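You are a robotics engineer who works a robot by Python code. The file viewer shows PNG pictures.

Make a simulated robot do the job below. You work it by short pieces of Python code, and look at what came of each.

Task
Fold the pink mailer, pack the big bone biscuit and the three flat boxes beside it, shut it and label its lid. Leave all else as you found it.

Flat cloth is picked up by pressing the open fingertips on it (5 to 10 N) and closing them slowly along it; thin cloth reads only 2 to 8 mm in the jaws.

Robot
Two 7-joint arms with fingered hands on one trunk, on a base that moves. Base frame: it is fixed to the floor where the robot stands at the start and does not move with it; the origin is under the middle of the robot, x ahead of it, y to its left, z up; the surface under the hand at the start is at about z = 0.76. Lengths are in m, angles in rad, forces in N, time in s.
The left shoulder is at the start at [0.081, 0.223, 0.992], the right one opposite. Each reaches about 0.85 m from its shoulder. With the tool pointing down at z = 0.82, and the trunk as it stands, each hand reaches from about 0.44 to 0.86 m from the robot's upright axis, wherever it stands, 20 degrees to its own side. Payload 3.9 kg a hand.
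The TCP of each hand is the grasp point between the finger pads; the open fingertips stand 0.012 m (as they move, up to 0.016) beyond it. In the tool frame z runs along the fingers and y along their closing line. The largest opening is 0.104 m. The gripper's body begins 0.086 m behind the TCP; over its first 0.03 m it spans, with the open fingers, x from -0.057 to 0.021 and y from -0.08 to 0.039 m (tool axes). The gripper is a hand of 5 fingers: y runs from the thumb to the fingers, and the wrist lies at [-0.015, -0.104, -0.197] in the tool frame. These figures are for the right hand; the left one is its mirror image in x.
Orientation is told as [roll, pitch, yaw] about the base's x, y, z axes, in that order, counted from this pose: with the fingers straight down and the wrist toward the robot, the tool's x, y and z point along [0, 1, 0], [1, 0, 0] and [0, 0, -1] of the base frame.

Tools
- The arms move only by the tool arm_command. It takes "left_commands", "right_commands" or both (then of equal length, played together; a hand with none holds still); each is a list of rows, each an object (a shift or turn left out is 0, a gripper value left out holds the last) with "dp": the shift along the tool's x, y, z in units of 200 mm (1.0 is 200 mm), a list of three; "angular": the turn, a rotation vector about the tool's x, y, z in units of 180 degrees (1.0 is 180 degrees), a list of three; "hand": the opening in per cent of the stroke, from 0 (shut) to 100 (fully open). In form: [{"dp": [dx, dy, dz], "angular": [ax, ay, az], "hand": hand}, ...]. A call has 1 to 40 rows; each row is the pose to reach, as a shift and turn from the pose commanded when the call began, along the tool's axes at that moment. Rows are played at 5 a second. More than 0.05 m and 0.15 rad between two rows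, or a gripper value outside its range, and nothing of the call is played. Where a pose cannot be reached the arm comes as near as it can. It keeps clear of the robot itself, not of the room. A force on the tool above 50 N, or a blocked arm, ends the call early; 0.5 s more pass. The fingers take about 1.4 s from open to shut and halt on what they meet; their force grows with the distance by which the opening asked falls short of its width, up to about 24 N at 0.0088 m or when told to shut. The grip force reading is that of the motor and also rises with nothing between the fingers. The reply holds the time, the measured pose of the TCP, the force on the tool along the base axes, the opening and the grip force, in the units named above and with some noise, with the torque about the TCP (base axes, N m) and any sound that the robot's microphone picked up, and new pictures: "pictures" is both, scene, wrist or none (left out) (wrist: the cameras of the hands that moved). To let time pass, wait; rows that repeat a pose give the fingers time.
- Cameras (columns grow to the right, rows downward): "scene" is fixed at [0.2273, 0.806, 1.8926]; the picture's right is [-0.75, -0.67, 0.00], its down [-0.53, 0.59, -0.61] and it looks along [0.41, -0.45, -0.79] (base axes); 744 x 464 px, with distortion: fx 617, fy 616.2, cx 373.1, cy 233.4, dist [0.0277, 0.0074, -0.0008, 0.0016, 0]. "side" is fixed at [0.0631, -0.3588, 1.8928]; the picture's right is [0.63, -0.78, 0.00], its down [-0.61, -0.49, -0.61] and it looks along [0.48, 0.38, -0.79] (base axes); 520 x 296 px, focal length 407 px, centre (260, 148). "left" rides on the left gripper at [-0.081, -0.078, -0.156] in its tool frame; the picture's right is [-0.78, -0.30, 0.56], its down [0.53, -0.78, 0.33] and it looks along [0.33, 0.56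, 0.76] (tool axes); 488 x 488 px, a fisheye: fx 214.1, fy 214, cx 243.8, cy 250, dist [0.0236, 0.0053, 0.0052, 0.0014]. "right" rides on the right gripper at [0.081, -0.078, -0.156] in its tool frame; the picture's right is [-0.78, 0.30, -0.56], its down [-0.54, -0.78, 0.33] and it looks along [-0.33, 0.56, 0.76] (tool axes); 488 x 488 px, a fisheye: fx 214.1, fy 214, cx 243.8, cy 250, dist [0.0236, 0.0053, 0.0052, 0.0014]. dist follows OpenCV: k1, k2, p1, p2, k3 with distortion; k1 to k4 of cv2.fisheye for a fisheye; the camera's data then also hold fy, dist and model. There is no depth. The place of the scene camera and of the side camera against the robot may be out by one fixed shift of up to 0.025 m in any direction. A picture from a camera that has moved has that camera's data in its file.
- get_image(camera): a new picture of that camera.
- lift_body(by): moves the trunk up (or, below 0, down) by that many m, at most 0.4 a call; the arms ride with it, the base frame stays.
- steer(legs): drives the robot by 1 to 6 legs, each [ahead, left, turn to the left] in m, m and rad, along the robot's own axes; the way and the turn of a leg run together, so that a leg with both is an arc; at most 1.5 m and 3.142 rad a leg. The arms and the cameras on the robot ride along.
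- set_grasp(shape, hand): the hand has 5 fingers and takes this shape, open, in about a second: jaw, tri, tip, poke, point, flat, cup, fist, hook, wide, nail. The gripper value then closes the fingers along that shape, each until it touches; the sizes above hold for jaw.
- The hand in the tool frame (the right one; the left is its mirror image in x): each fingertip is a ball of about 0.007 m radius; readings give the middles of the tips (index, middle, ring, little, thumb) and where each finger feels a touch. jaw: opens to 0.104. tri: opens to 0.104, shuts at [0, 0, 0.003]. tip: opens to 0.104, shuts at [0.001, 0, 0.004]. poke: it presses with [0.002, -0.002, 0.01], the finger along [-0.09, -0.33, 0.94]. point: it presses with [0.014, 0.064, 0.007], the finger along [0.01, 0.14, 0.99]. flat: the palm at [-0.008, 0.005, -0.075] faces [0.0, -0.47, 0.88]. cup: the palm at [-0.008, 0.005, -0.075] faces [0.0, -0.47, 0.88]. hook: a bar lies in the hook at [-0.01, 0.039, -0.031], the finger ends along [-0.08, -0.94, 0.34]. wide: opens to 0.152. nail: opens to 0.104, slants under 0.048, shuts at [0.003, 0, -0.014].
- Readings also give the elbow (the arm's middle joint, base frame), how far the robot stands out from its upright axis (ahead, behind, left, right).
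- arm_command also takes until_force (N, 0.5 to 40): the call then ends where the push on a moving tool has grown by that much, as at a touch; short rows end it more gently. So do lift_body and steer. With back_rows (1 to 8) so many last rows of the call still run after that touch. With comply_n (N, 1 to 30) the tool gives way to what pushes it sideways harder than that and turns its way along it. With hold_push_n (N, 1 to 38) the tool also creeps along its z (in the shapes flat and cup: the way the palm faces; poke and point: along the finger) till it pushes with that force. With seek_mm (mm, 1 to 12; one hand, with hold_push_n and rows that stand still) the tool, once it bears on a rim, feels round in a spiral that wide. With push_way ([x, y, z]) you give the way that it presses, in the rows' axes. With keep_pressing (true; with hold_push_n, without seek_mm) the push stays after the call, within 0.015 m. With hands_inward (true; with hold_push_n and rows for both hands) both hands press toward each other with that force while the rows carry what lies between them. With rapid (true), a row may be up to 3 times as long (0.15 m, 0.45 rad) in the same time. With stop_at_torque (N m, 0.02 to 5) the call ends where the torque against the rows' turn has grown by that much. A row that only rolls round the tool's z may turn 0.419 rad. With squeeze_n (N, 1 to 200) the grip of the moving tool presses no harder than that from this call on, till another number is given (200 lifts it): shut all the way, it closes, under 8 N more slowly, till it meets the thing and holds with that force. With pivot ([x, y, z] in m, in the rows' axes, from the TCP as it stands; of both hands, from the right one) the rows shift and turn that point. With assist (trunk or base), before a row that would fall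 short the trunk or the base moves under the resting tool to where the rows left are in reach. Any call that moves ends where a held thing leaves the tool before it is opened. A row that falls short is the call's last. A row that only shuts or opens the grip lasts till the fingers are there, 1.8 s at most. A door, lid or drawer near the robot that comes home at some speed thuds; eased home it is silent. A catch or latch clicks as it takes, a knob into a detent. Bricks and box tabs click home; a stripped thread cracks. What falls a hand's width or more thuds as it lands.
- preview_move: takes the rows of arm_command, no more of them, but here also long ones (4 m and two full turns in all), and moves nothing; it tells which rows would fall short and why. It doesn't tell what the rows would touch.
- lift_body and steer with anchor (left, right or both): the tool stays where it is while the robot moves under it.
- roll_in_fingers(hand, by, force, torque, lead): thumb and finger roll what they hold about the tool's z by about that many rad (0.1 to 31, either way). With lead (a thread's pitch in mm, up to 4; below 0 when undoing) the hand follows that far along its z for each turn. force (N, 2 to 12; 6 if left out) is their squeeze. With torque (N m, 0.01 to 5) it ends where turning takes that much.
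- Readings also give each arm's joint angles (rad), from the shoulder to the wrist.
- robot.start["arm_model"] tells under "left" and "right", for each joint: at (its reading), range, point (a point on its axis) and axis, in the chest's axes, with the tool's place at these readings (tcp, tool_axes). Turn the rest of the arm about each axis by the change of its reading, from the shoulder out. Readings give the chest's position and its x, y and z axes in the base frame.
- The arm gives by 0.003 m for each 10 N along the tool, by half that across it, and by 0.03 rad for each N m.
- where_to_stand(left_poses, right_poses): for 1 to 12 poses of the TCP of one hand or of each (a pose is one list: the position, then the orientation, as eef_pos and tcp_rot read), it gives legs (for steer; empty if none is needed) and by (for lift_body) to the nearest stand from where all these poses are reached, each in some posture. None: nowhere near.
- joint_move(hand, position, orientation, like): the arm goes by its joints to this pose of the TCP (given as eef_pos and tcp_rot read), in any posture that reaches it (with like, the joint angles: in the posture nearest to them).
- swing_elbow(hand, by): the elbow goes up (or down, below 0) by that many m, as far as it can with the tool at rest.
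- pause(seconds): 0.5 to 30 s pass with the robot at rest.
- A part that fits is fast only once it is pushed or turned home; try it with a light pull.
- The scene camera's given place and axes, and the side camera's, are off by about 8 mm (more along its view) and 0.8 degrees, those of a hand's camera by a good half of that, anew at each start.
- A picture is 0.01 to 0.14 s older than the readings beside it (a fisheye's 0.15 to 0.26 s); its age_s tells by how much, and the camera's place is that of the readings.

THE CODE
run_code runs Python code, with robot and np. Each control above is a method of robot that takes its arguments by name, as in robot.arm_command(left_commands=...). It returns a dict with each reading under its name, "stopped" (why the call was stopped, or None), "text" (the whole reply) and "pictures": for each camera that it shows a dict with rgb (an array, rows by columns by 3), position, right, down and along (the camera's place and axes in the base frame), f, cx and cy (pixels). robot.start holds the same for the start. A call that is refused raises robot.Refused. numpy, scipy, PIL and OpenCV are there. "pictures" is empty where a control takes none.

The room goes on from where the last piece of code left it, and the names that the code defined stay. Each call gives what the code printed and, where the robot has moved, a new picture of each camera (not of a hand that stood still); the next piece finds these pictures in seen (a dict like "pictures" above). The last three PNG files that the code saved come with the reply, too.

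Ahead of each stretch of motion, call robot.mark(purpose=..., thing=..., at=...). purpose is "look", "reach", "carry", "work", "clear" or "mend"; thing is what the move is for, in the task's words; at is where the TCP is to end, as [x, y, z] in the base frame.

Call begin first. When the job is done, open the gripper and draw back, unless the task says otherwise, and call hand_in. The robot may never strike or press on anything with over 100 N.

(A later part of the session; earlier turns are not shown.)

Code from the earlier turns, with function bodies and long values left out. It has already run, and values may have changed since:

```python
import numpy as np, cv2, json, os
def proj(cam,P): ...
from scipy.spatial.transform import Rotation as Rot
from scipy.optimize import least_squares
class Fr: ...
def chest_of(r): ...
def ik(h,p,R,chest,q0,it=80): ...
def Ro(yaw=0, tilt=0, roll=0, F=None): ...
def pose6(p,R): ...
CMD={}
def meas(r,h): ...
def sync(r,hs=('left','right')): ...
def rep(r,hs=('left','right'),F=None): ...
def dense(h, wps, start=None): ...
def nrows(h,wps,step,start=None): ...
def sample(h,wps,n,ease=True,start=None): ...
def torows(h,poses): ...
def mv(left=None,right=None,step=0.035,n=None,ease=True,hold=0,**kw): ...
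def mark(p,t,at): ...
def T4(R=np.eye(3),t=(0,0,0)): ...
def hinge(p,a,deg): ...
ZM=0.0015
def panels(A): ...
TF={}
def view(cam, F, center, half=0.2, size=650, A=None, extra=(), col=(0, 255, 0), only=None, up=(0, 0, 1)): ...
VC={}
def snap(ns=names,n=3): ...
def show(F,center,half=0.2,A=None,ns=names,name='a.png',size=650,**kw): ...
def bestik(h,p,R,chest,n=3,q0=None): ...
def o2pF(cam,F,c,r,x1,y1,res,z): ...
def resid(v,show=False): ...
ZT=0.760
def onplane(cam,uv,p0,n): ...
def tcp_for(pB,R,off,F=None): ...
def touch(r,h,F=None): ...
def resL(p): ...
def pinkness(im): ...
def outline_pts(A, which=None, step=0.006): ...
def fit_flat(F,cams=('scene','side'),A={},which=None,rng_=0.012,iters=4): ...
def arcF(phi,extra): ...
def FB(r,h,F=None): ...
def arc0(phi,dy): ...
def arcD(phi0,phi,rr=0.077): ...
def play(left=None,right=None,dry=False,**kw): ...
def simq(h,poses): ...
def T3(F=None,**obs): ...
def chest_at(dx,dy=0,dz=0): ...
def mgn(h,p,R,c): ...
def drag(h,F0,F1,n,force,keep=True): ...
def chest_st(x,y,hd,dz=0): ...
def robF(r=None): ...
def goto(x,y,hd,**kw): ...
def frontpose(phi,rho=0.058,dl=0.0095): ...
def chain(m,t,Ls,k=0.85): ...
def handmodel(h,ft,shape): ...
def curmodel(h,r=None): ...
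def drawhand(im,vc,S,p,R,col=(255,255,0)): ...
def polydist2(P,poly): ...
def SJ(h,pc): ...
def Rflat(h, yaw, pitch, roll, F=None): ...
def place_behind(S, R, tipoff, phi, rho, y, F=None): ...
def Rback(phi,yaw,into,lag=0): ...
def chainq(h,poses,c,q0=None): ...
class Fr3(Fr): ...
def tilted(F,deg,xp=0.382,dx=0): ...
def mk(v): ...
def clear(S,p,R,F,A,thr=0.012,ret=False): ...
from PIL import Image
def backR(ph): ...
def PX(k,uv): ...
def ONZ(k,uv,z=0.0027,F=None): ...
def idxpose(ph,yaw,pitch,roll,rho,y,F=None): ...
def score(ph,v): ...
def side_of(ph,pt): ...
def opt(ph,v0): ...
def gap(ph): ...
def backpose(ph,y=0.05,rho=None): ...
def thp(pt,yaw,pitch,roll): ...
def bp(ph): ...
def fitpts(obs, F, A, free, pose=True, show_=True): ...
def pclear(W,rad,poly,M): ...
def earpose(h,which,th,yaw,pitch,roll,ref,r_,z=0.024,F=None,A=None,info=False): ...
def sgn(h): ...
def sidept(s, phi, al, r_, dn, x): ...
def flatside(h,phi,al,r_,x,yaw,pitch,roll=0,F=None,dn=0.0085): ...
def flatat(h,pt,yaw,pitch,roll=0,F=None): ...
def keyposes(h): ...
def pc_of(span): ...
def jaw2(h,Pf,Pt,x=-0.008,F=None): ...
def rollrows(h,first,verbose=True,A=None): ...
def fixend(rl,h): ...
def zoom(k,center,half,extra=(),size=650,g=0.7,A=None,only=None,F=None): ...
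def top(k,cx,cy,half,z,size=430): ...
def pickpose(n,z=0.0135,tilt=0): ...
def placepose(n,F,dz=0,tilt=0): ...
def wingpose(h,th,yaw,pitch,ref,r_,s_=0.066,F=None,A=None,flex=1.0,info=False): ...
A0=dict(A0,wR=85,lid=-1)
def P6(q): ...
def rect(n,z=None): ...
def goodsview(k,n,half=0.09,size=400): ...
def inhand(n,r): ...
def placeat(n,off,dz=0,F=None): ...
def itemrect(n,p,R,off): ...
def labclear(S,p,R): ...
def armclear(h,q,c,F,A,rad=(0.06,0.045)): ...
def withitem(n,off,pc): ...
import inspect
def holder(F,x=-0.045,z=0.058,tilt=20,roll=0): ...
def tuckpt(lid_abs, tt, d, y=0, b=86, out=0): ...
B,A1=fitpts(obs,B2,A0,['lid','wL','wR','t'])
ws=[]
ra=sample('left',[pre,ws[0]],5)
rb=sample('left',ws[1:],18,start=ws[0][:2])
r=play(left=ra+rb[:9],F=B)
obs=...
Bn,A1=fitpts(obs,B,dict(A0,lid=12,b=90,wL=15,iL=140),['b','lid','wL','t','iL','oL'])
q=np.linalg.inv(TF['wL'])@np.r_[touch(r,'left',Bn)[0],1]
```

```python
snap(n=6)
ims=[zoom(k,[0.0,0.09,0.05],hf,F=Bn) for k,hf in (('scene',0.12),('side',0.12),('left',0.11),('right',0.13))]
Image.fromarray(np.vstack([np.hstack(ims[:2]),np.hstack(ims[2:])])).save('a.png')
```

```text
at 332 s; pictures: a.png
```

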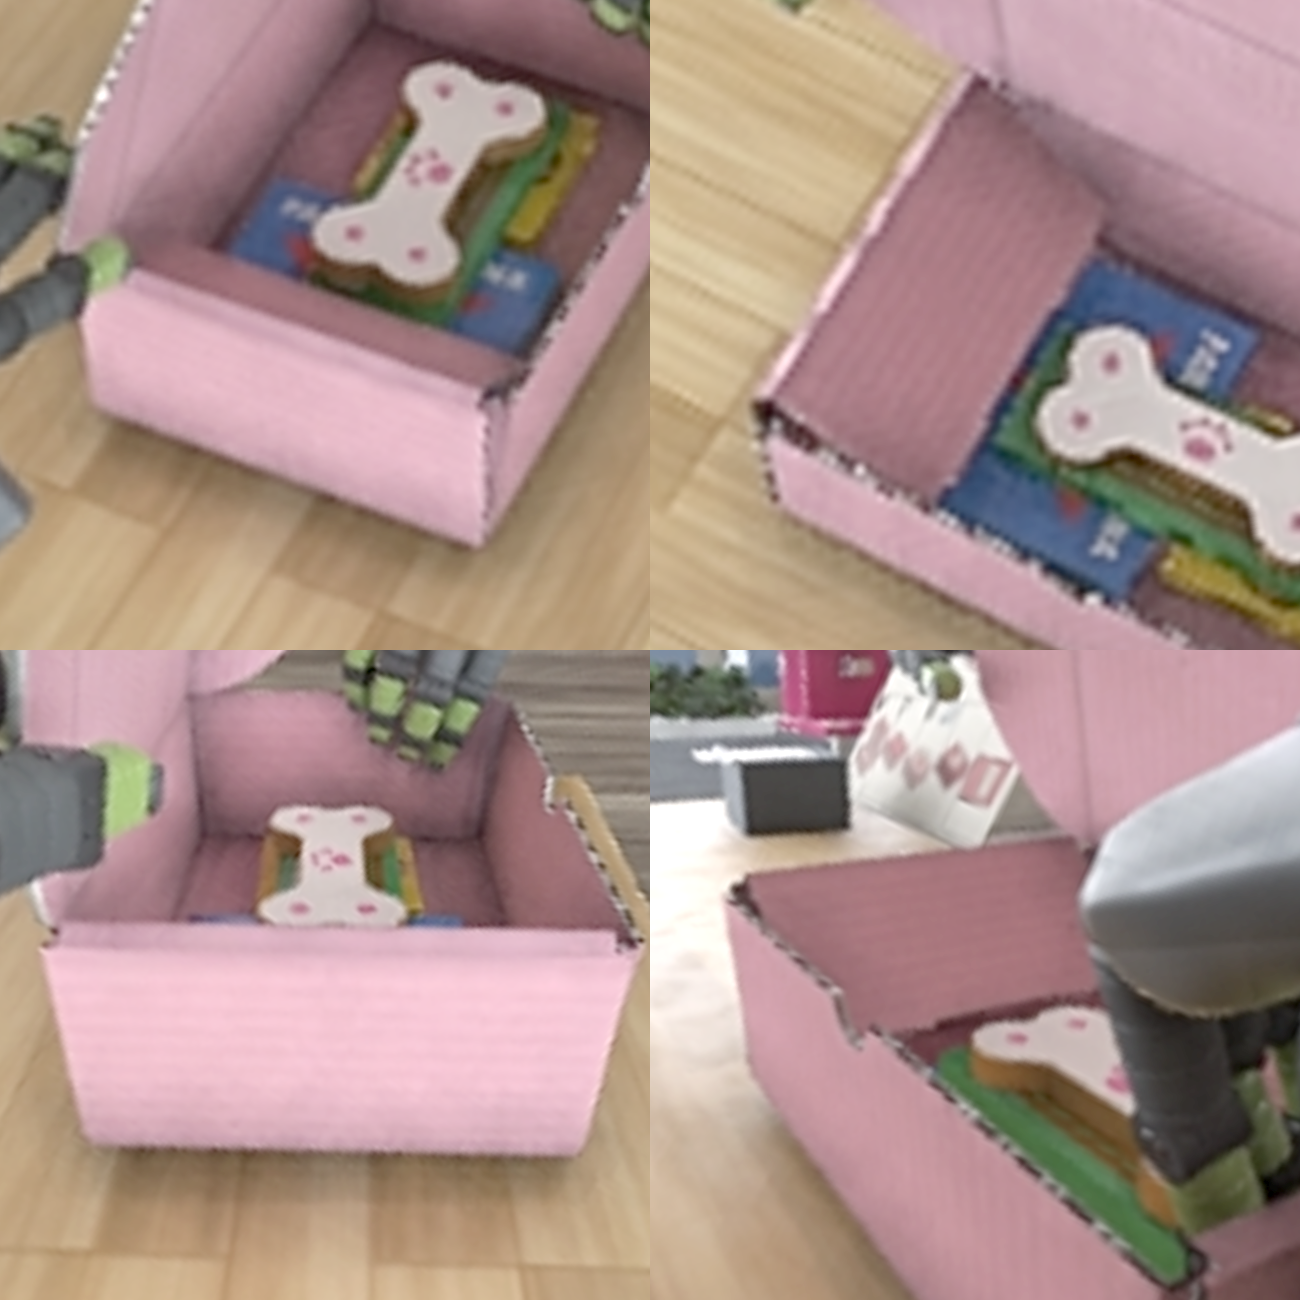

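```python
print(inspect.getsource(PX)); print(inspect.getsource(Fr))
VZ=dict(VC)
show(B,[0.02,0.02,0.15],0.23,name='b.png'); VW=dict(VC)
import os; os.remove('b.png')
def fit6(obs,F,A,free,w=0.3,dof=(0,1,2,3,4,5)):
    def unpack(v):
        x=np.zeros(6); x[list(dof)]=v[:len(dof)]
        Rm=F.R@Rot.from_rotvec(x[3:]).as_matrix(); o=F.w(x[:3]); An=dict(A)
        for i,k in enumerate(free): An[k]=A.get(k,0)+np.degrees(v[len(dof)+i])
        return o,Rm,An,x
    def res(v):
        o,Rm,An,x=unpack(v); panels(An); out=[]
        for V,cn,pn,xy,uv in obs:
            P=o+Rm@(TF[pn]@[xy[0],xy[1],ZM,1])[:3]; vc=V[cn]; d=(P-vc['position'])@vc['along']
            out+=list((proj(vc,P)-PX(cn,uv))*d/vc['f']*1000)
        return np.r_[out,v*w]
    s=least_squares(res,np.zeros(len(dof)+len(free)),loss='soft_l1',f_scale=2); o,Rm,An,x=unpack(s.x)
    print('o',o.round(4),'rpy',Rot.from_matrix(Rm).as_euler('xyz',degrees=True).round(1),{k:round(float(An[k]),1) for k in free}); print(' res',res(s.x)[:2*len(obs)].round(0).astype(int).reshape(-1,2).tolist()); return o,Rm,An
ob=[(VW,*o) for o in obs if o[1]!='iL']+[(VZ,'side','iL',(-0.074,0.283),(940,508)),(VZ,'side','iL',(0.074,0.283),(1107,207)),(VZ,'scene','iL',(-0.074,0.283),(522,356)),(VZ,'side','oL',(-0.079,0.201),(756,404)),(VZ,'side','oL',(0.079,0.201),(972,80)),(VZ,'left','f',(-0.156,-0.12),(515,703)),(VZ,'left','f',(-0.156,0.12),(640,938)),(VZ,'right','f',(-0.156,0.12),(730,897)),(VZ,'right','base',(-0.0785,0.123),(755,1085))]
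o6,R6,A1=fit6(ob,Bn,dict(A0,lid=5,b=90,wL=5,iL=140),['b','f','lid','wL','t','iL','oL'])
```

```text
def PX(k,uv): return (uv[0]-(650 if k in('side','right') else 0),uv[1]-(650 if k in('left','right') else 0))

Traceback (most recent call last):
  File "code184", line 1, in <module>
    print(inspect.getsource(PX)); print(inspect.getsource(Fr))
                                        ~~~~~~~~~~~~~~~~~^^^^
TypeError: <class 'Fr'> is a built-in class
at 332 s; pictures: none, as the robot has not moved
```

```python
VZ=dict(VC)
show(B,[0.02,0.02,0.15],0.23,name='b.png'); VW=dict(VC)
import os; os.remove('b.png')
def fit6(obs,F,A,free,w=0.3,dof=(0,1,2,3,4,5)):
    def unpack(v):
        x=np.zeros(6); x[list(dof)]=v[:len(dof)]
        Rm=F.R@Rot.from_rotvec(x[3:]).as_matrix(); o=F.w(x[:3]); An=dict(A)
        for i,k in enumerate(free): An[k]=A.get(k,0)+np.degrees(v[len(dof)+i])
        return o,Rm,An,x
    def res(v):
        o,Rm,An,x=unpack(v); panels(An); out=[]
        for V,cn,pn,xy,uv in obs:
            P=o+Rm@(TF[pn]@[xy[0],xy[1],ZM,1])[:3]; vc=V[cn]; d=(P-vc['position'])@vc['along']
            out+=list((proj(vc,P)-PX(cn,uv))*d/vc['f']*1000)
        return np.r_[out,v*w]
    s=least_squares(res,np.zeros(len(dof)+len(free)),loss='soft_l1',f_scale=2); o,Rm,An,x=unpack(s.x)
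    print('o',o.round(4),'rpy',Rot.from_matrix(Rm).as_euler('xyz',degrees=True).round(1),{k:round(float(An[k]),1) for k in free}); print(' res',res(s.x)[:2*len(obs)].round(0).astype(int).reshape(-1,2).tolist()); return o,Rm,An
ob=[(VW,*o) for o in obs if o[1]!='iL']+[(VZ,'side','iL',(-0.074,0.283),(940,508)),(VZ,'side','iL',(0.074,0.283),(1107,207)),(VZ,'scene','iL',(-0.074,0.283),(522,356)),(VZ,'side','oL',(-0.079,0.201),(756,404)),(VZ,'side','oL',(0.079,0.201),(972,80)),(VZ,'left','f',(-0.156,-0.12),(515,703)),(VZ,'left','f',(-0.156,0.12),(640,938)),(VZ,'right','f',(-0.156,0.12),(730,897)),(VZ,'right','base',(-0.0785,0.123),(755,1085))]
o6,R6,A1=fit6(ob,Bn,dict(A0,lid=5,b=90,wL=5,iL=140),['b','f','lid','wL','t','iL','oL'])
```

```text
o [ 0.5789 -0.1894  0.7627] rpy [ 2.8  0.4 -4. ] {'b': 88.8, 'f': 83.8, 'lid': 13.5, 'wL': 6.5, 't': -3.9, 'iL': 129.5, 'oL': 84.7}
 res [[1, 2], [0, 0], [1, -4], [-1, 7], [0, -1], [2, 1], [5, -14], [2, -1], [-1, 0], [-3, 0], [-1, 4], [1, -2], [0, 4], [-2, 1], [-2, -3], [2, 0], [2, 1], [-5, -1], [-4, 5], [4, 1], [6, 0], [0, -1], [0, -5], [-1, 1], [-1, 0], [-3, -1], [0, -6]]
at 332 s; pictures: none, as the robot has not moved
```

```python
p,R=CMD['left']
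ws=[(B.w([0.06,0.246,0.096]),R,None),(B.w([0.086,0.275,0.098]),R,None),(B.w([0.075,0.325,0.115]),R,None)]
mark('mend','left wall of the pink mailer',ws[-1][0])
r=mv(left=ws,n=7,F=B)
snap(n=3); show(B,[0.02,0.02,0.13],0.22)
```

```text
t 334.5 stopped: None
  left w [0.7351 0.1055 0.8737] ('B', array([0.0754, 0.326 , 0.1137])) rpy [ -0.1 -15.5 -92.5] F [0.3, -0.5, -0.2] M [0.01, 0.01, 0.01] gap 0.0956 gf 0.1 q [1.895, 1.031, -1.499, 1.096, 2.4, -1.368, -1.243]
  right w [ 0.5256 -0.3043  0.8173] ('B', array([-0.0443, -0.1185,  0.0573])) rpy [-15.8  -9.   82.8] F [0.0, 1.5, 11.3] M [-0.26, -0.12, 0.31] gap 0.0001 gf 23.7 q [1.504, 0.806, -1.091, 1.684, 1.918, -1.176, -1.108]
   right_still pressing with : 12
   right_touch : [[0.0062, 0.0023, 0.0038], [-0.0104, 0.0024, 0.0029], [-0.0279, 0.0044, -0.001], [-0.0423, 0.0072, -0.0112], [-0.0002, -0.007, 0.0044]]
   left joints allow a turn about the tool's z of : [0.698, -4.014]
at 335 s; pictures: scene, left, side, a.png
```

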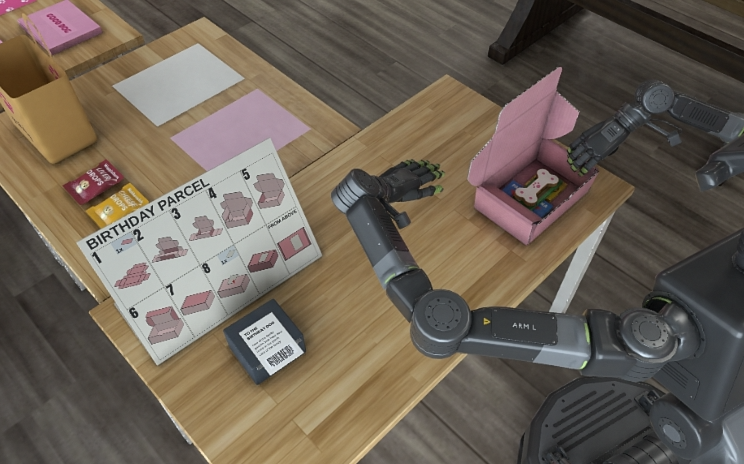

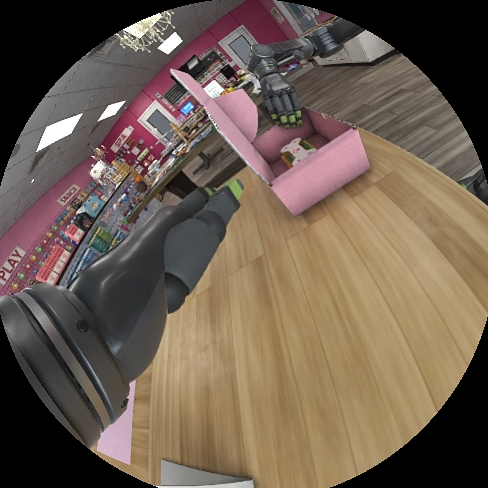

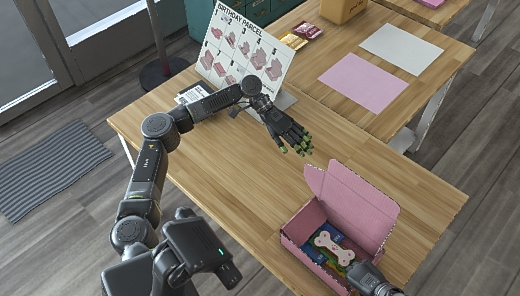

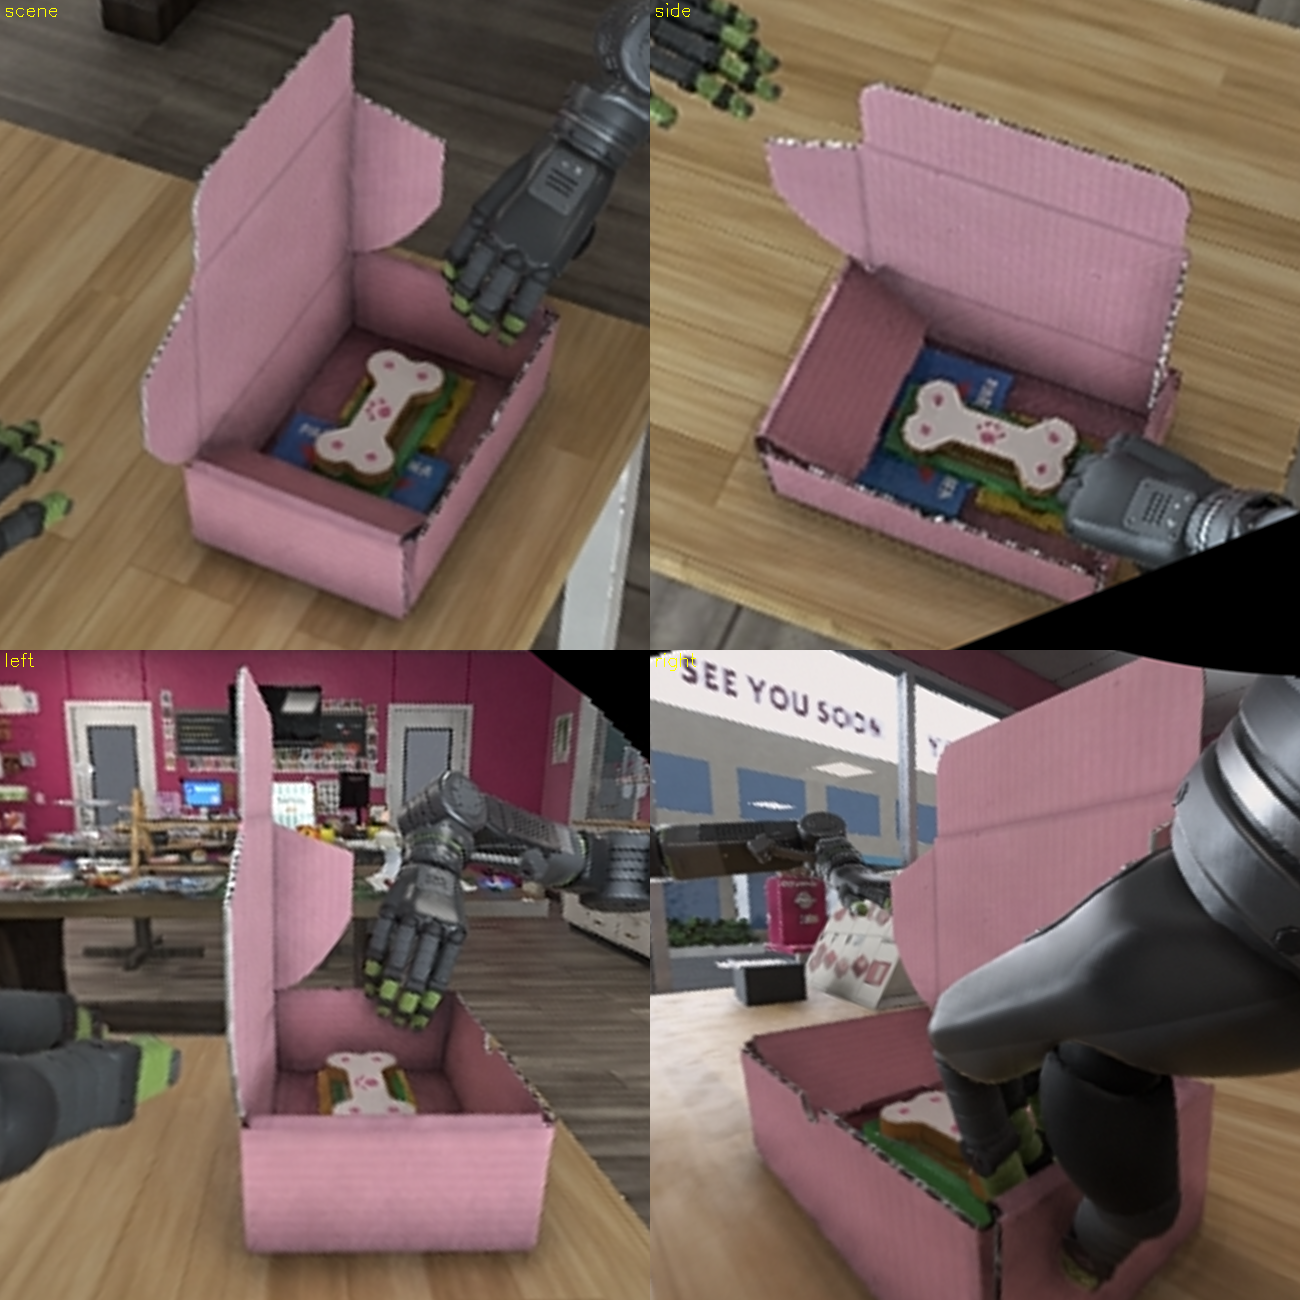

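```python
VW=dict(VC)
ob=[(VW,*o) for o in [('scene','base',(0.0785,0.123),(192,539)),('scene','base',(-0.0785,0.123),(404,617)),('scene','lid',(0.31,-0.111),(354,96)),('scene','lid',(0.31,0.111),(195,272)),('scene','oL',(-0.079,0.201),(403,548)),('scene','oL',(0.079,0.201),(185,470)),('scene','f',(-0.156,-0.12),(558,317)),('scene','base',(-0.0785,-0.123),(549,388)),('scene','iL',(-0.074,0.283),(428,517)),
('side','wL',(0.279,0.181),(768,144)),('side','lid',(0.31,0.111),(862,146)),('side','lid',(0.31,-0.111),(1186,252)),('side','base',(-0.0785,0.123),(771,489)),('side','iL',(-0.074,0.283),(857,480)),('side','iL',(0.074,0.283),(928,322)),('side','oL',(-0.079,0.201),(757,440)),('side','oL',(0.079,0.201),(848,261)),('side','b',(0.157,-0.12),(1180,374)),
('left','base',(0.0785,0.123),(248,1249)),('left','base',(-0.0785,0.123),(536,1250)),('left','lid',(0.31,0.111),(243,821)),('left','lid',(0.31,-0.111),(272,824)),('left','t',(0.382,0.088),(245,668)),('left','oL',(-0.079,0.201),(546,1126)),('left','oL',(0.079,0.201),(245,1124)),('left','f',(-0.156,-0.12),(455,992)),
('right','lid',(0.31,0.111),(936,840)),('right','wL',(0.279,0.181),(891,876)),('right','f',(-0.156,0.12),(745,1050)),('right','f',(-0.156,-0.12),(992,1226))]]
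o6,R6,A1=fit6(ob,Bn,dict(A0,lid=0,b=88,wL=5,iL=130),['b','f','lid','wL','t','iL','oL'])
Bn=Fr([o6[0],o6[1],ZT],Rot.from_matrix(R6).as_euler('xyz')[2])
class F6:
    def __init__(s,o,R): s.o=np.array(o); s.R=R; s.yaw=Rot.from_matrix(R).as_euler('xyz')[2]
    def w(s,p): return np.array(p,float)@s.R.T+s.o
    def l(s,p): return (np.array(p,float)-s.o)@s.R
Bt=F6(o6,R6)
show(Bt,[0.0,0.03,0.07],0.17,A=A1,only=['base','f','b','lid','wL','oL','iL','oR'])
```

```text
o [ 0.5813 -0.1905  0.7592] rpy [ 1.1  0.3 -5.1] {'b': 90.1, 'f': 86.2, 'lid': 0.8, 'wL': 2.7, 't': 0.7, 'iL': 129.9, 'oL': 84.9}
 res [[3, 0], [-1, 1], [-1, -5], [1, 4], [-1, 0], [1, -2], [-1, -1], [-4, 0], [6, 0], [-2, 0], [0, 0], [1, 3], [2, 0], [-4, 8], [2, 0], [-2, 0], [0, -2], [-4, -1], [1, 0], [-3, -3], [-1, 0], [1, -4], [0, 1], [0, -1], [-2, 2], [-1, 2], [1, 0], [0, 4], [-1, -3], [-4, 2]]
at 335 s; pictures: a.png
```

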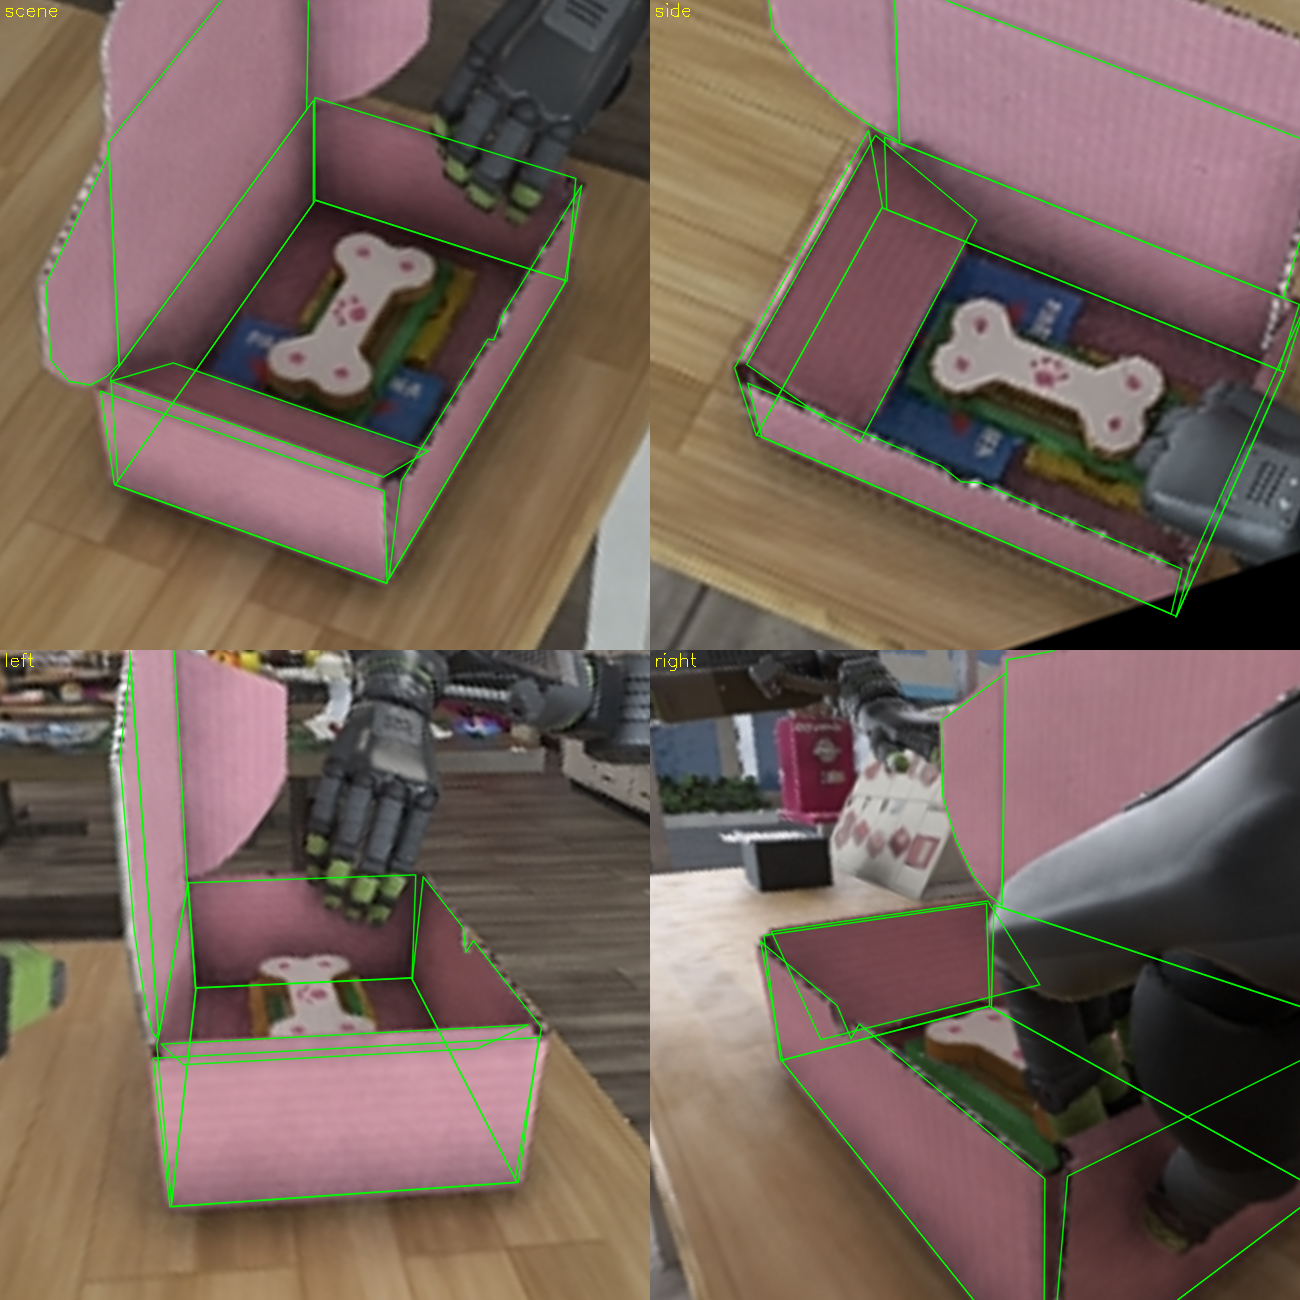

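```python
B=Bn; A0.update(b=90,f=86,lid=0.8,wL=2.7,t=0.7,iL=130,oL=85)
def holderL(F,x=-0.025,y=0.119,z=0.052,tilt=4,roll=0):
    R=Ro(-90,tilt,0,F); R=Rot.from_rotvec(F.R@[0,1,0]*np.radians(-roll)).as_matrix()@R
    return F.w([x,y,z]),R
pl_,Rl_=holderL(B,roll=6)
mark('mend','left wall of the pink mailer',pl_)
r=robot.set_grasp(shape='jaw',hand='left'); sync(r,('left',)); rep(r,F=B)
cc=chest_of(r)
ws=[(B.w([0.005,0.23,0.125]),Ro(-88,9,0,B),52),(B.w([-0.027,0.135,0.122]),Rl_,None),(B.w([-0.026,0.120,0.09]),Rl_,None),(B.w([-0.025,0.119,0.058]),Rl_,None)]
rl=sample('left',ws,11); rl=[(p,R,52) for p,R,h in rl]
for p,R,h in rl: print(B.l(p).round(3),clear(SJ('left',60),p,R,B,A0,0.025))
d=play(left=rl,dry=True); print(mgn('left',pl_,Rl_,cc))
print(clear(SJ('left',5),pl_,Rl_,B,dict(A0,iL=180,oL=90),0.025))
```

```text
t 335.4 stopped: None
  left w [0.7354 0.1055 0.8733] ('B', array([0.1273, 0.3085, 0.1133])) rpy [ -0.1 -15.5 -92.5] F [-0.2, 0.3, -0.4] M [-0.02, -0.01, 0.0] gap 0.0972 gf 0.1 q [1.894, 1.031, -1.499, 1.094, 2.4, -1.368, -1.243]
  right w [ 0.5258 -0.3048  0.8173] ('B', array([-0.0451, -0.1188,  0.0573])) rpy [-15.6  -8.9  82.7] F [-0.8, 0.7, 12.7] M [-0.2, -0.06, 0.18] gap 0.0001 gf 24.2 q [1.506, 0.806, -1.091, 1.682, 1.918, -1.176, -1.105]
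   right_still pressing with : 12
   right_touch : [[0.0065, 0.0024, 0.0043], [-0.0106, 0.0024, 0.0033], [-0.0276, 0.0043, -0.0007], [-0.0423, 0.0046, -0.0119], [0.0001, -0.0069, 0.0042]]
[0.106 0.302 0.116] 
[0.074 0.288 0.12 ] 
[0.046 0.271 0.123] 
[0.023 0.251 0.124] 
[0.005 0.23  0.125] wL:lit+22
[-0.01   0.202  0.125] 
[-0.022  0.167  0.124] 
[-0.027  0.138  0.122] 
[-0.026  0.122  0.1  ] oL:thumb+25
[-0.026  0.119  0.073] oL:thumb+20 iL:idx+7
[-0.025  0.119  0.058] oL:thumb+21 iL:idx-5
PREVIEW 11 rows: every row is in reach
left fingertips at the last pose, as now bent (base frame): [[0.556, -0.127, 0.819], [0.573, -0.129, 0.82], [0.589, -0.131, 0.826], [0.603, -0.128, 0.846], [0.572, -0.011, 0.812]]
0.56/0.90
feL:thumb-0 beL:lit+1 oL:thumb-3 iL:lit-3
at 336 s; pictures: scene, side
```

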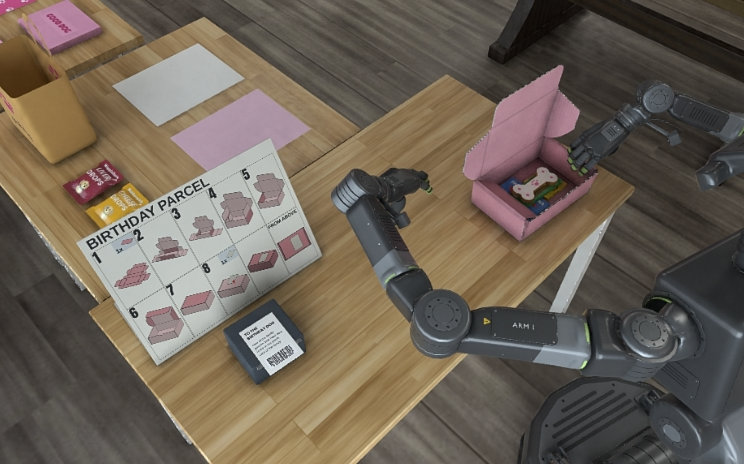

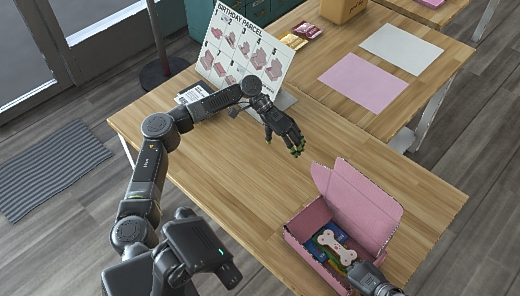

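```python
snap(n=3); show(B,[0.02,0.02,0.13],0.22,A=A0,only=['base','f','b','lid','wL','oL','iL','oR'])
```

```text
at 341 s; pictures: a.png
```

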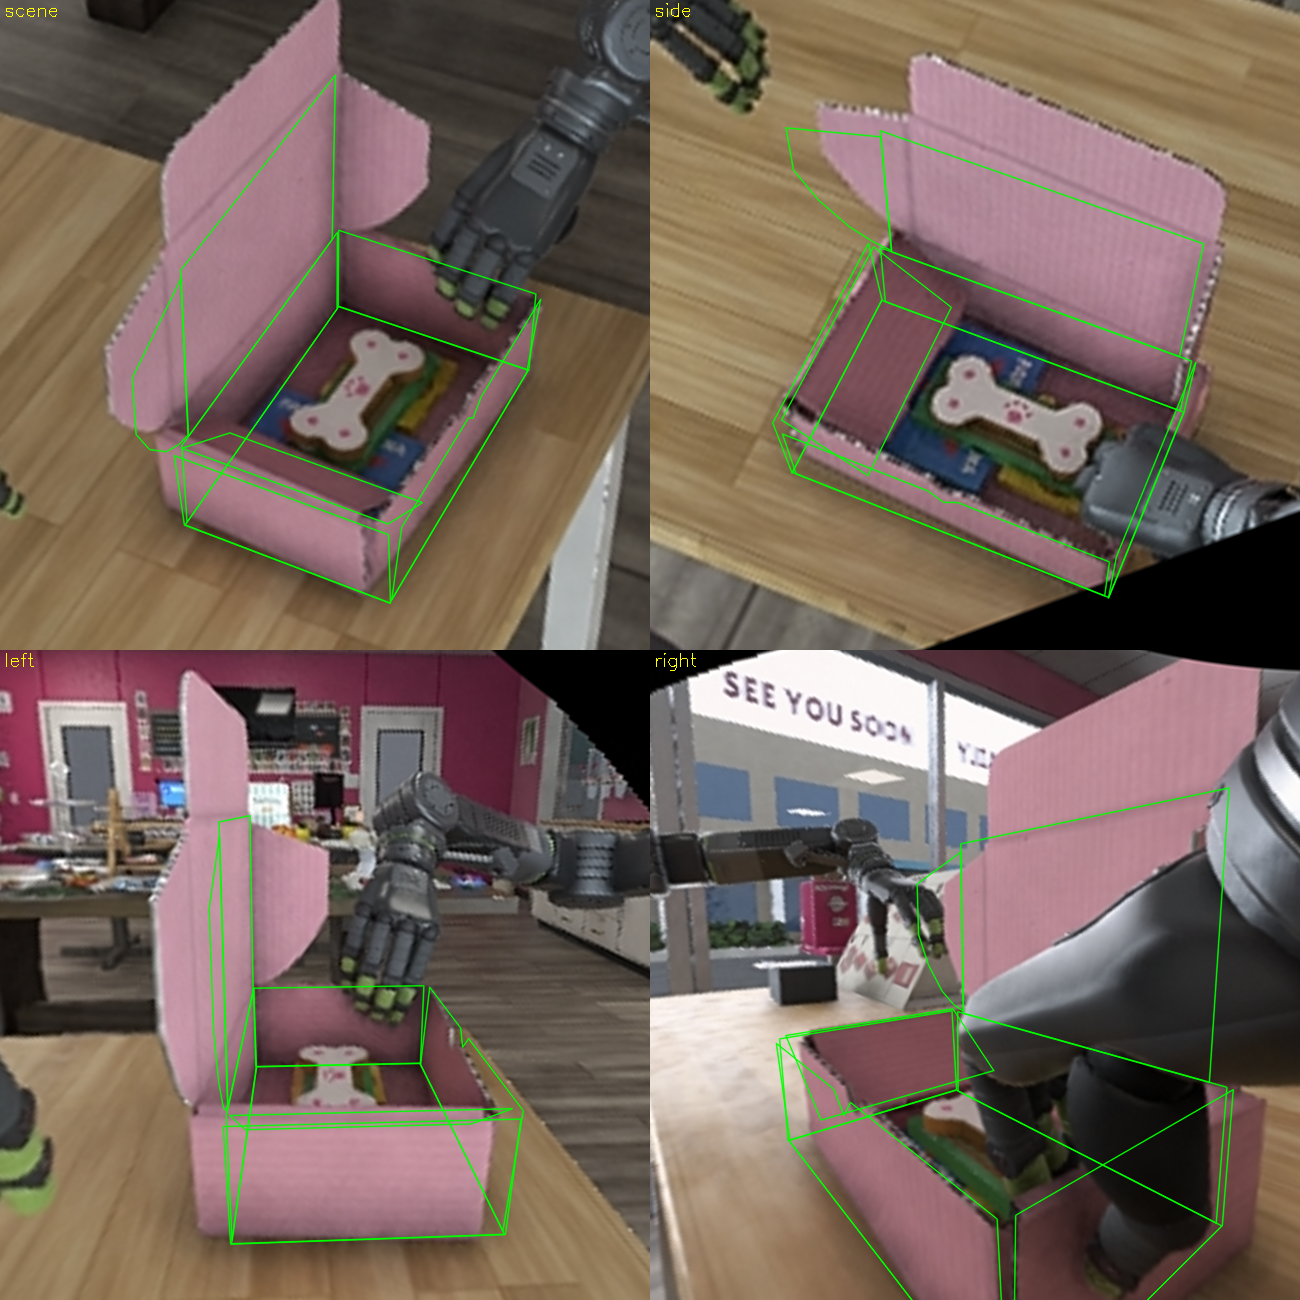

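```python
VW=dict(VC)
ob=[(VW,*o) for o in [('scene','base',(0.0785,0.123),(166,500)),('scene','base',(-0.0785,0.123),(364,591)),('scene','lid',(0.31,-0.111),(339,72)),('scene','lid',(0.31,0.111),(165,244)),('scene','oL',(-0.079,0.201),(364,522)),('scene','oL',(0.079,0.201),(159,434)),('scene','iL',(-0.074,0.283),(398,491)),
('side','wL',(0.279,0.181),(819,104)),('side','lid',(0.31,0.111),(911,116)),('side','lid',(0.31,-0.111),(1222,249)),('side','iL',(-0.074,0.283),(884,457)),('side','iL',(0.074,0.283),(967,297)),('side','oL',(-0.079,0.201),(785,404)),('side','b',(0.157,-0.12),(1209,371)),
('left','base',(0.0785,0.123),(200,1232)),('left','base',(-0.0785,0.123),(479,1231)),('left','lid',(0.31,0.111),(189,816)),('left','lid',(0.31,-0.111),(249,820)),('left','oL',(-0.079,0.201),(488,1118)),('left','oL',(0.079,0.201),(193,1116)),
('right','f',(-0.156,0.12),(799,1042)),('right','f',(-0.156,-0.12),(1003,1216))]]
o6,R6,A1=fit6(ob,B,A0,['b','f','lid','iL','oL'])
Bt=F6(o6,R6)
snap(n=2); show(Bt,[0.01,0.02,0.11],0.2,A=A1,only=['base','f','b','lid','wL','oL','iL','oR'])
```

```text
o [ 0.591  -0.196   0.7589] rpy [ 1.2 -0.2 -8.7] {'b': 92.0, 'f': 85.4, 'lid': -2.8, 'iL': 128.7, 'oL': 84.6}
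 res [[2, 3], [1, 1], [0, -4], [1, 1], [0, 0], [0, 0], [4, 1], [-1, 3], [0, 0], [2, 0], [-4, 1], [4, -1], [0, -3], [-3, -1], [1, -1], [-3, 1], [-1, 1], [-2, -1], [-1, -1], [-1, -1], [1, -3], [0, 4]]
at 344 s; pictures: a.png
```

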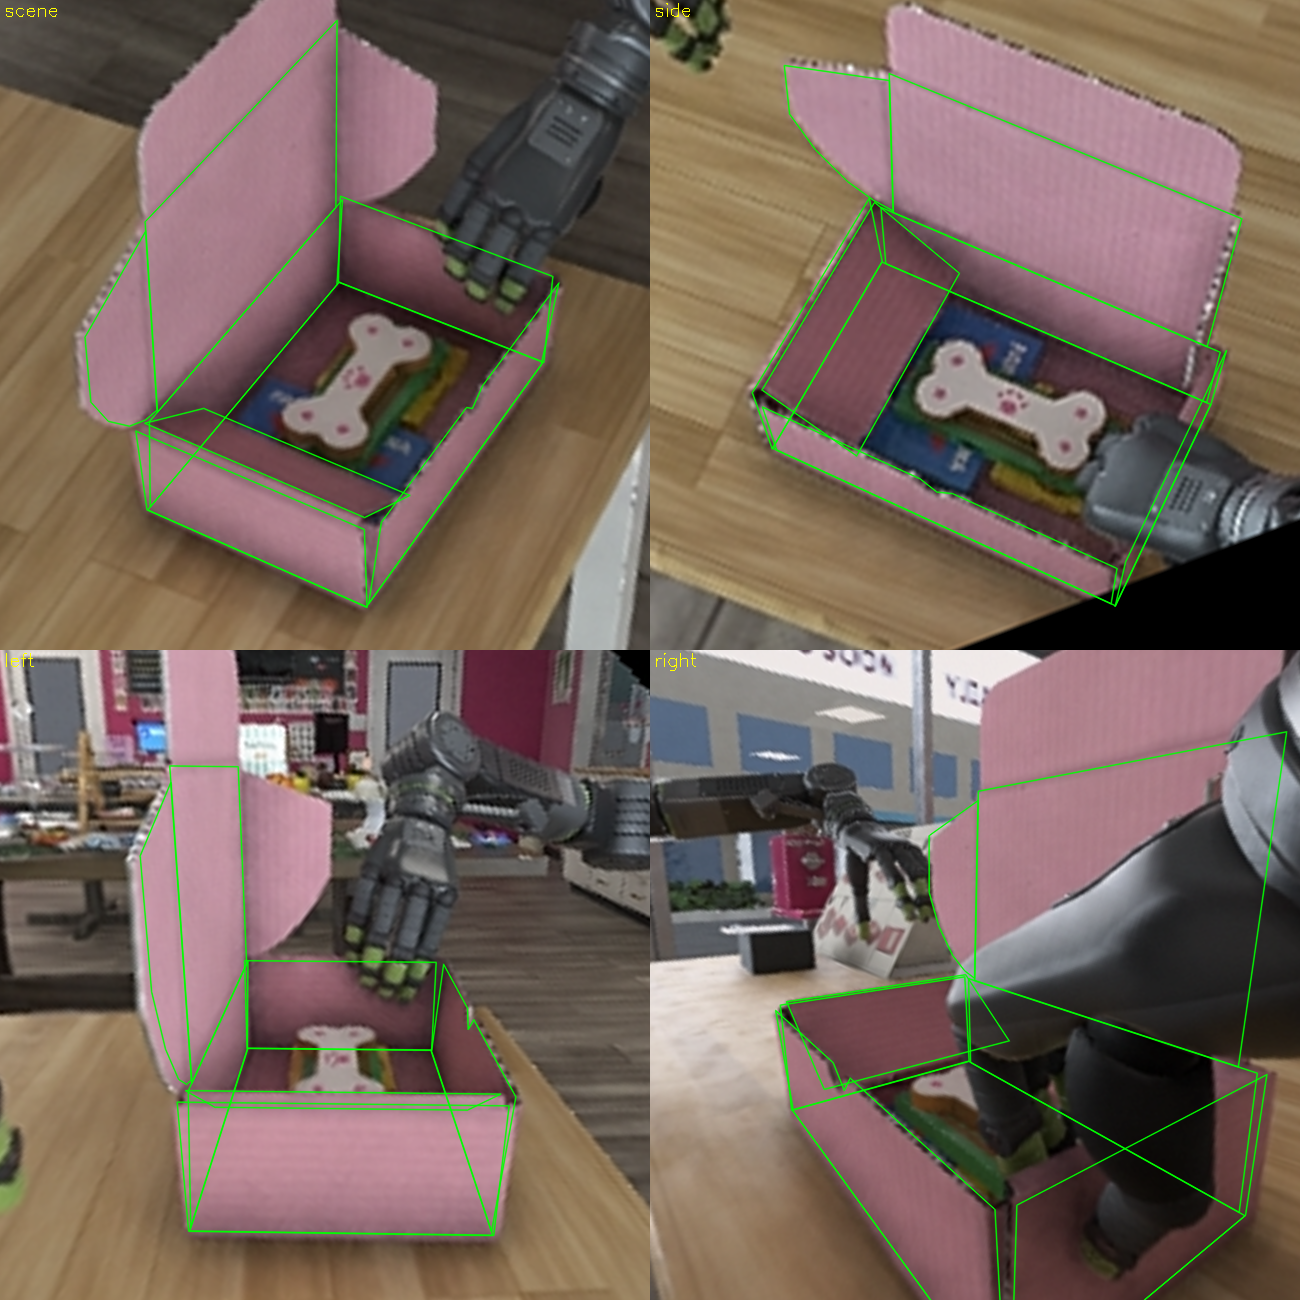

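```python
B=Fr([0.591,-0.196,ZT],np.radians(-8.7)); A0.update(b=90,f=85.5,lid=-1,iL=129,oL=84.6)
pl_,Rl_=holderL(B,roll=6)
ws=[(B.w([0.0,0.23,0.125]),Ro(-86,9,0,B),52),(B.w([-0.027,0.135,0.122]),Rl_,None),(B.w([-0.026,0.120,0.09]),Rl_,None),(B.w([-0.025,0.119,0.058]),Rl_,None)]
rl=sample('left',ws,11); rl=[(p,R,52) for p,R,h in rl]
print([clear(SJ('left',60),p,R,B,A0,0.02) for p,R,h in rl])
mark('mend','left wall of the pink mailer',ws[-1][0])
r=play(left=rl,F=B); print(touch(r,'left',B))
snap(n=1); show(B,[0.0,0.08,0.06],0.13,A=A0,only=['base','oL'])
```

```text
['', '', '', '', '', '', '', '', '', 'oL:thumb+19 iL:idx+5', 'iL:idx-6']
t 347.5 stopped: None
  left w [ 0.5842 -0.0738  0.8191] ('B', array([-0.0252,  0.1198,  0.0591])) rpy [  6.1  -4.2 -98.7] F [0.3, -1.0, -0.2] M [-0.04, 0.01, 0.01] gap 0.0542 gf 0.0 q [1.951, 0.922, -1.672, 1.861, 1.915, -0.866, -0.578]
  right w [ 0.5255 -0.306   0.8159] ('B', array([-0.0481, -0.1186,  0.0559])) rpy [-15.5  -9.1  82.7] F [1.3, 0.9, 12.7] M [-0.22, -0.01, 0.2] gap 0.0003 gf 24.1 q [1.494, 0.803, -1.096, 1.674, 1.916, -1.173, -1.114]
   left_touch : [[-0.0055, 0.0298, 0.0084], None, None, None, None]
   right_still pressing with : 12
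   right_touch : [[0.0062, 0.0034, 0.0039], [-0.0104, 0.003, 0.003], [-0.0268, 0.0033, -0.002], [-0.042, 0.005, -0.0118], [-0.0002, -0.0065, 0.0046]]
   left joints allow a turn about the tool's z of : [2.793, -2.967]
[[-0.0298, 0.0894, 0.0524], None, None, None, None]
at 348 s; pictures: scene, left, side, a.png
```

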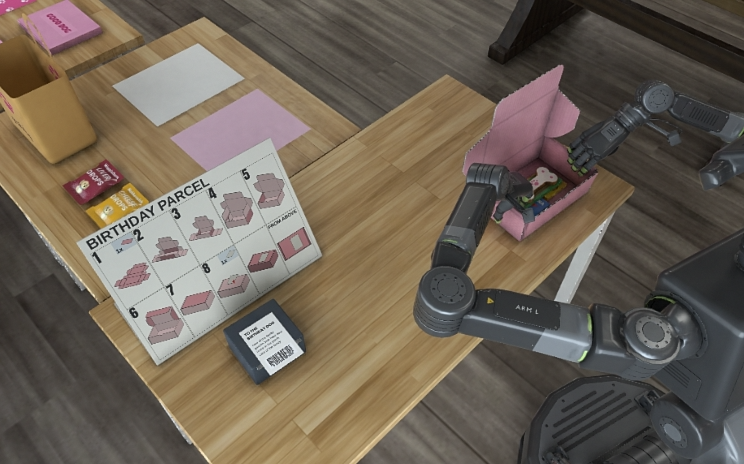

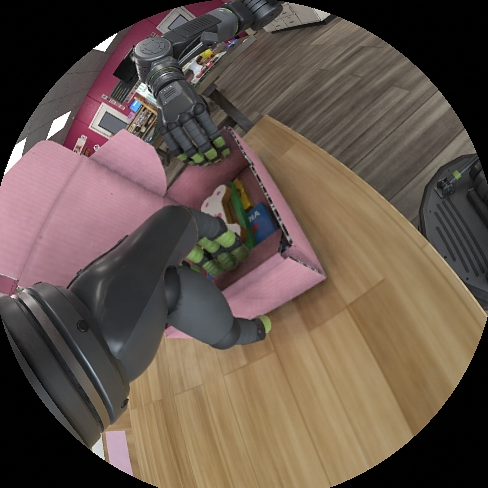

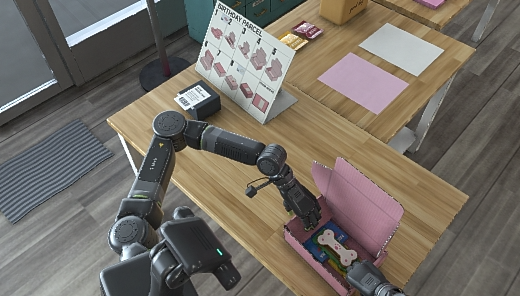

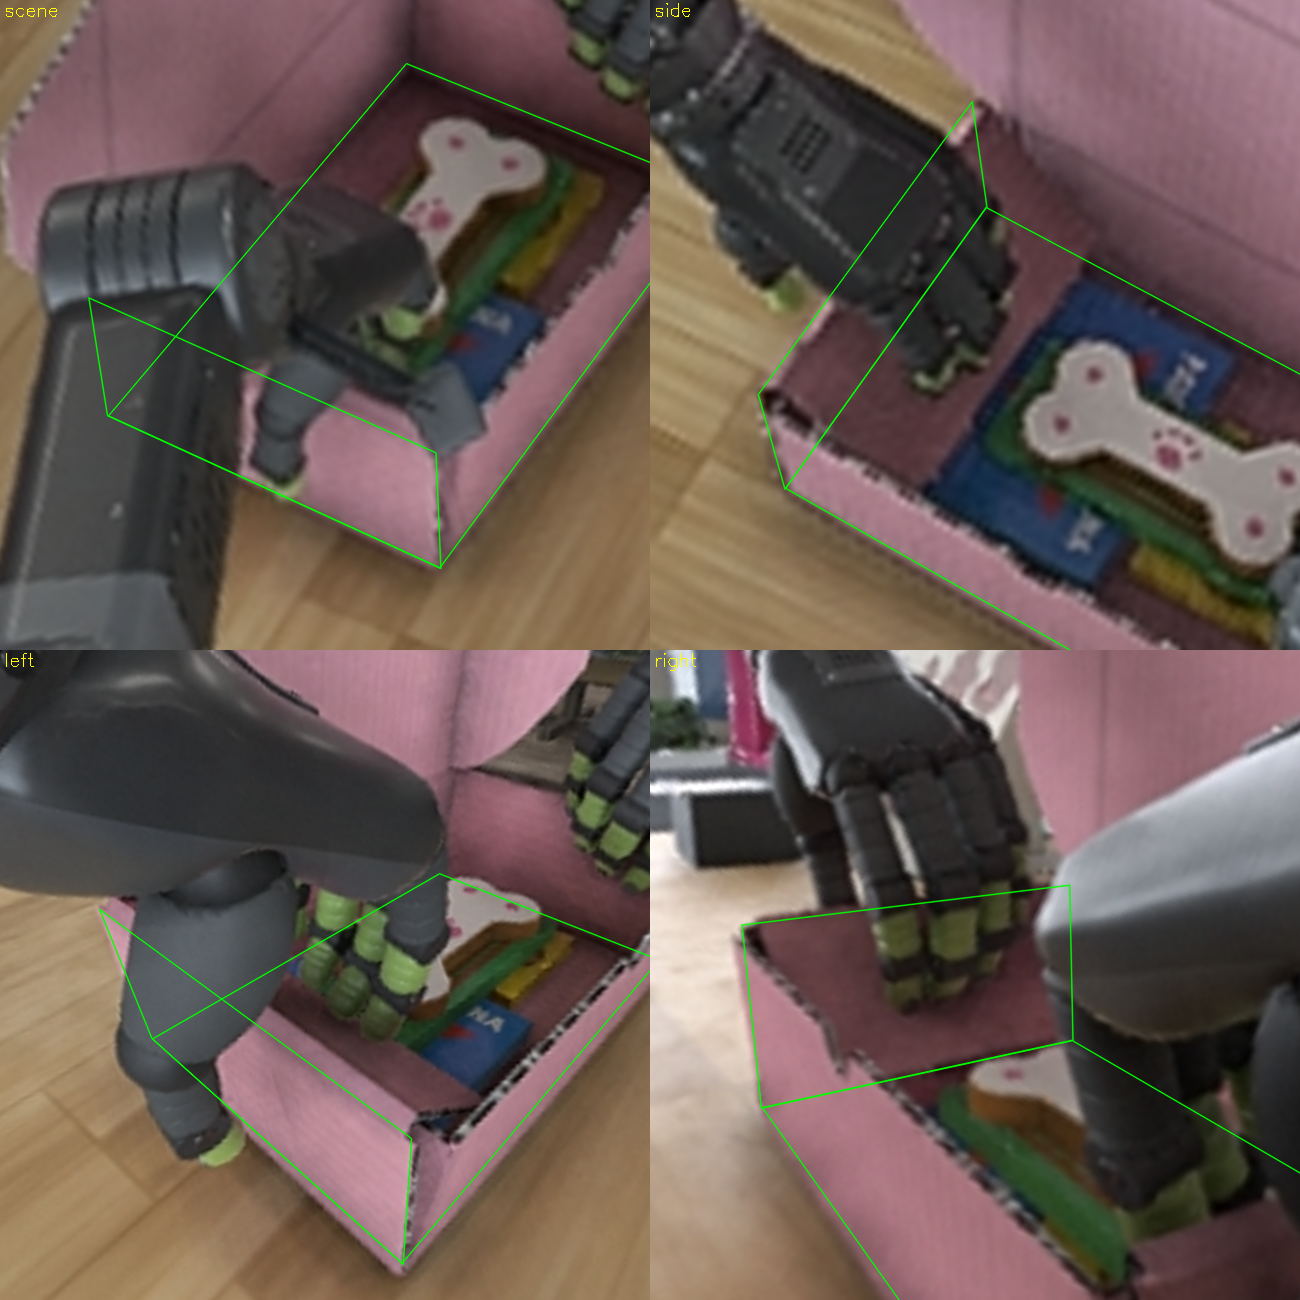

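```python
p,R=CMD['left']
r=play(left=[(p+[0,0,-0.004],R,42),(p+[0,0,-0.007],R,32),(p+[0,0,-0.009],R,24),(p+[0,0,-0.009],R,24)],F=B); print(touch(r,'left',B))
snap(n=1); show(B,[0.0,0.08,0.05],0.12,A=A0,only=['base'])
```

```text
t 348.8 stopped: None
  left w [ 0.585  -0.0754  0.8095] ('B', array([-0.0242,  0.1183,  0.0495])) rpy [  6.1  -4.2 -98.7] F [-0.4, -2.5, 0.3] M [-0.01, 0.01, 0.0] gap 0.0361 gf 5.1 q [1.93, 0.918, -1.677, 1.859, 1.901, -0.85, -0.583]
  right w [ 0.5255 -0.306   0.8159] ('B', array([-0.0481, -0.1186,  0.0559])) rpy [-15.5  -9.1  82.7] F [0.7, 2.0, 11.6] M [-0.21, -0.07, 0.24] gap 0.0003 gf 23.4 q [1.496, 0.803, -1.096, 1.674, 1.916, -1.173, -1.114]
   left_touch : [[-0.0056, 0.0208, 0.006], None, [0.0269, 0.0191, 0.0031], None, None]
   right_still pressing with : 12
   right_touch : [[0.0065, 0.0028, 0.0047], [-0.0097, 0.0028, 0.0026], [-0.0272, 0.0042, -0.0015], [-0.0414, 0.0047, -0.0127], [-0.0002, -0.007, 0.0041]]
   left joints allow a turn about the tool's z of : [2.793, -3.142]
[[-0.0291, 0.0971, 0.0445], None, [0.0029, 0.0992, 0.0507], None, None]
at 350 s; pictures: scene, left, side, a.png
```

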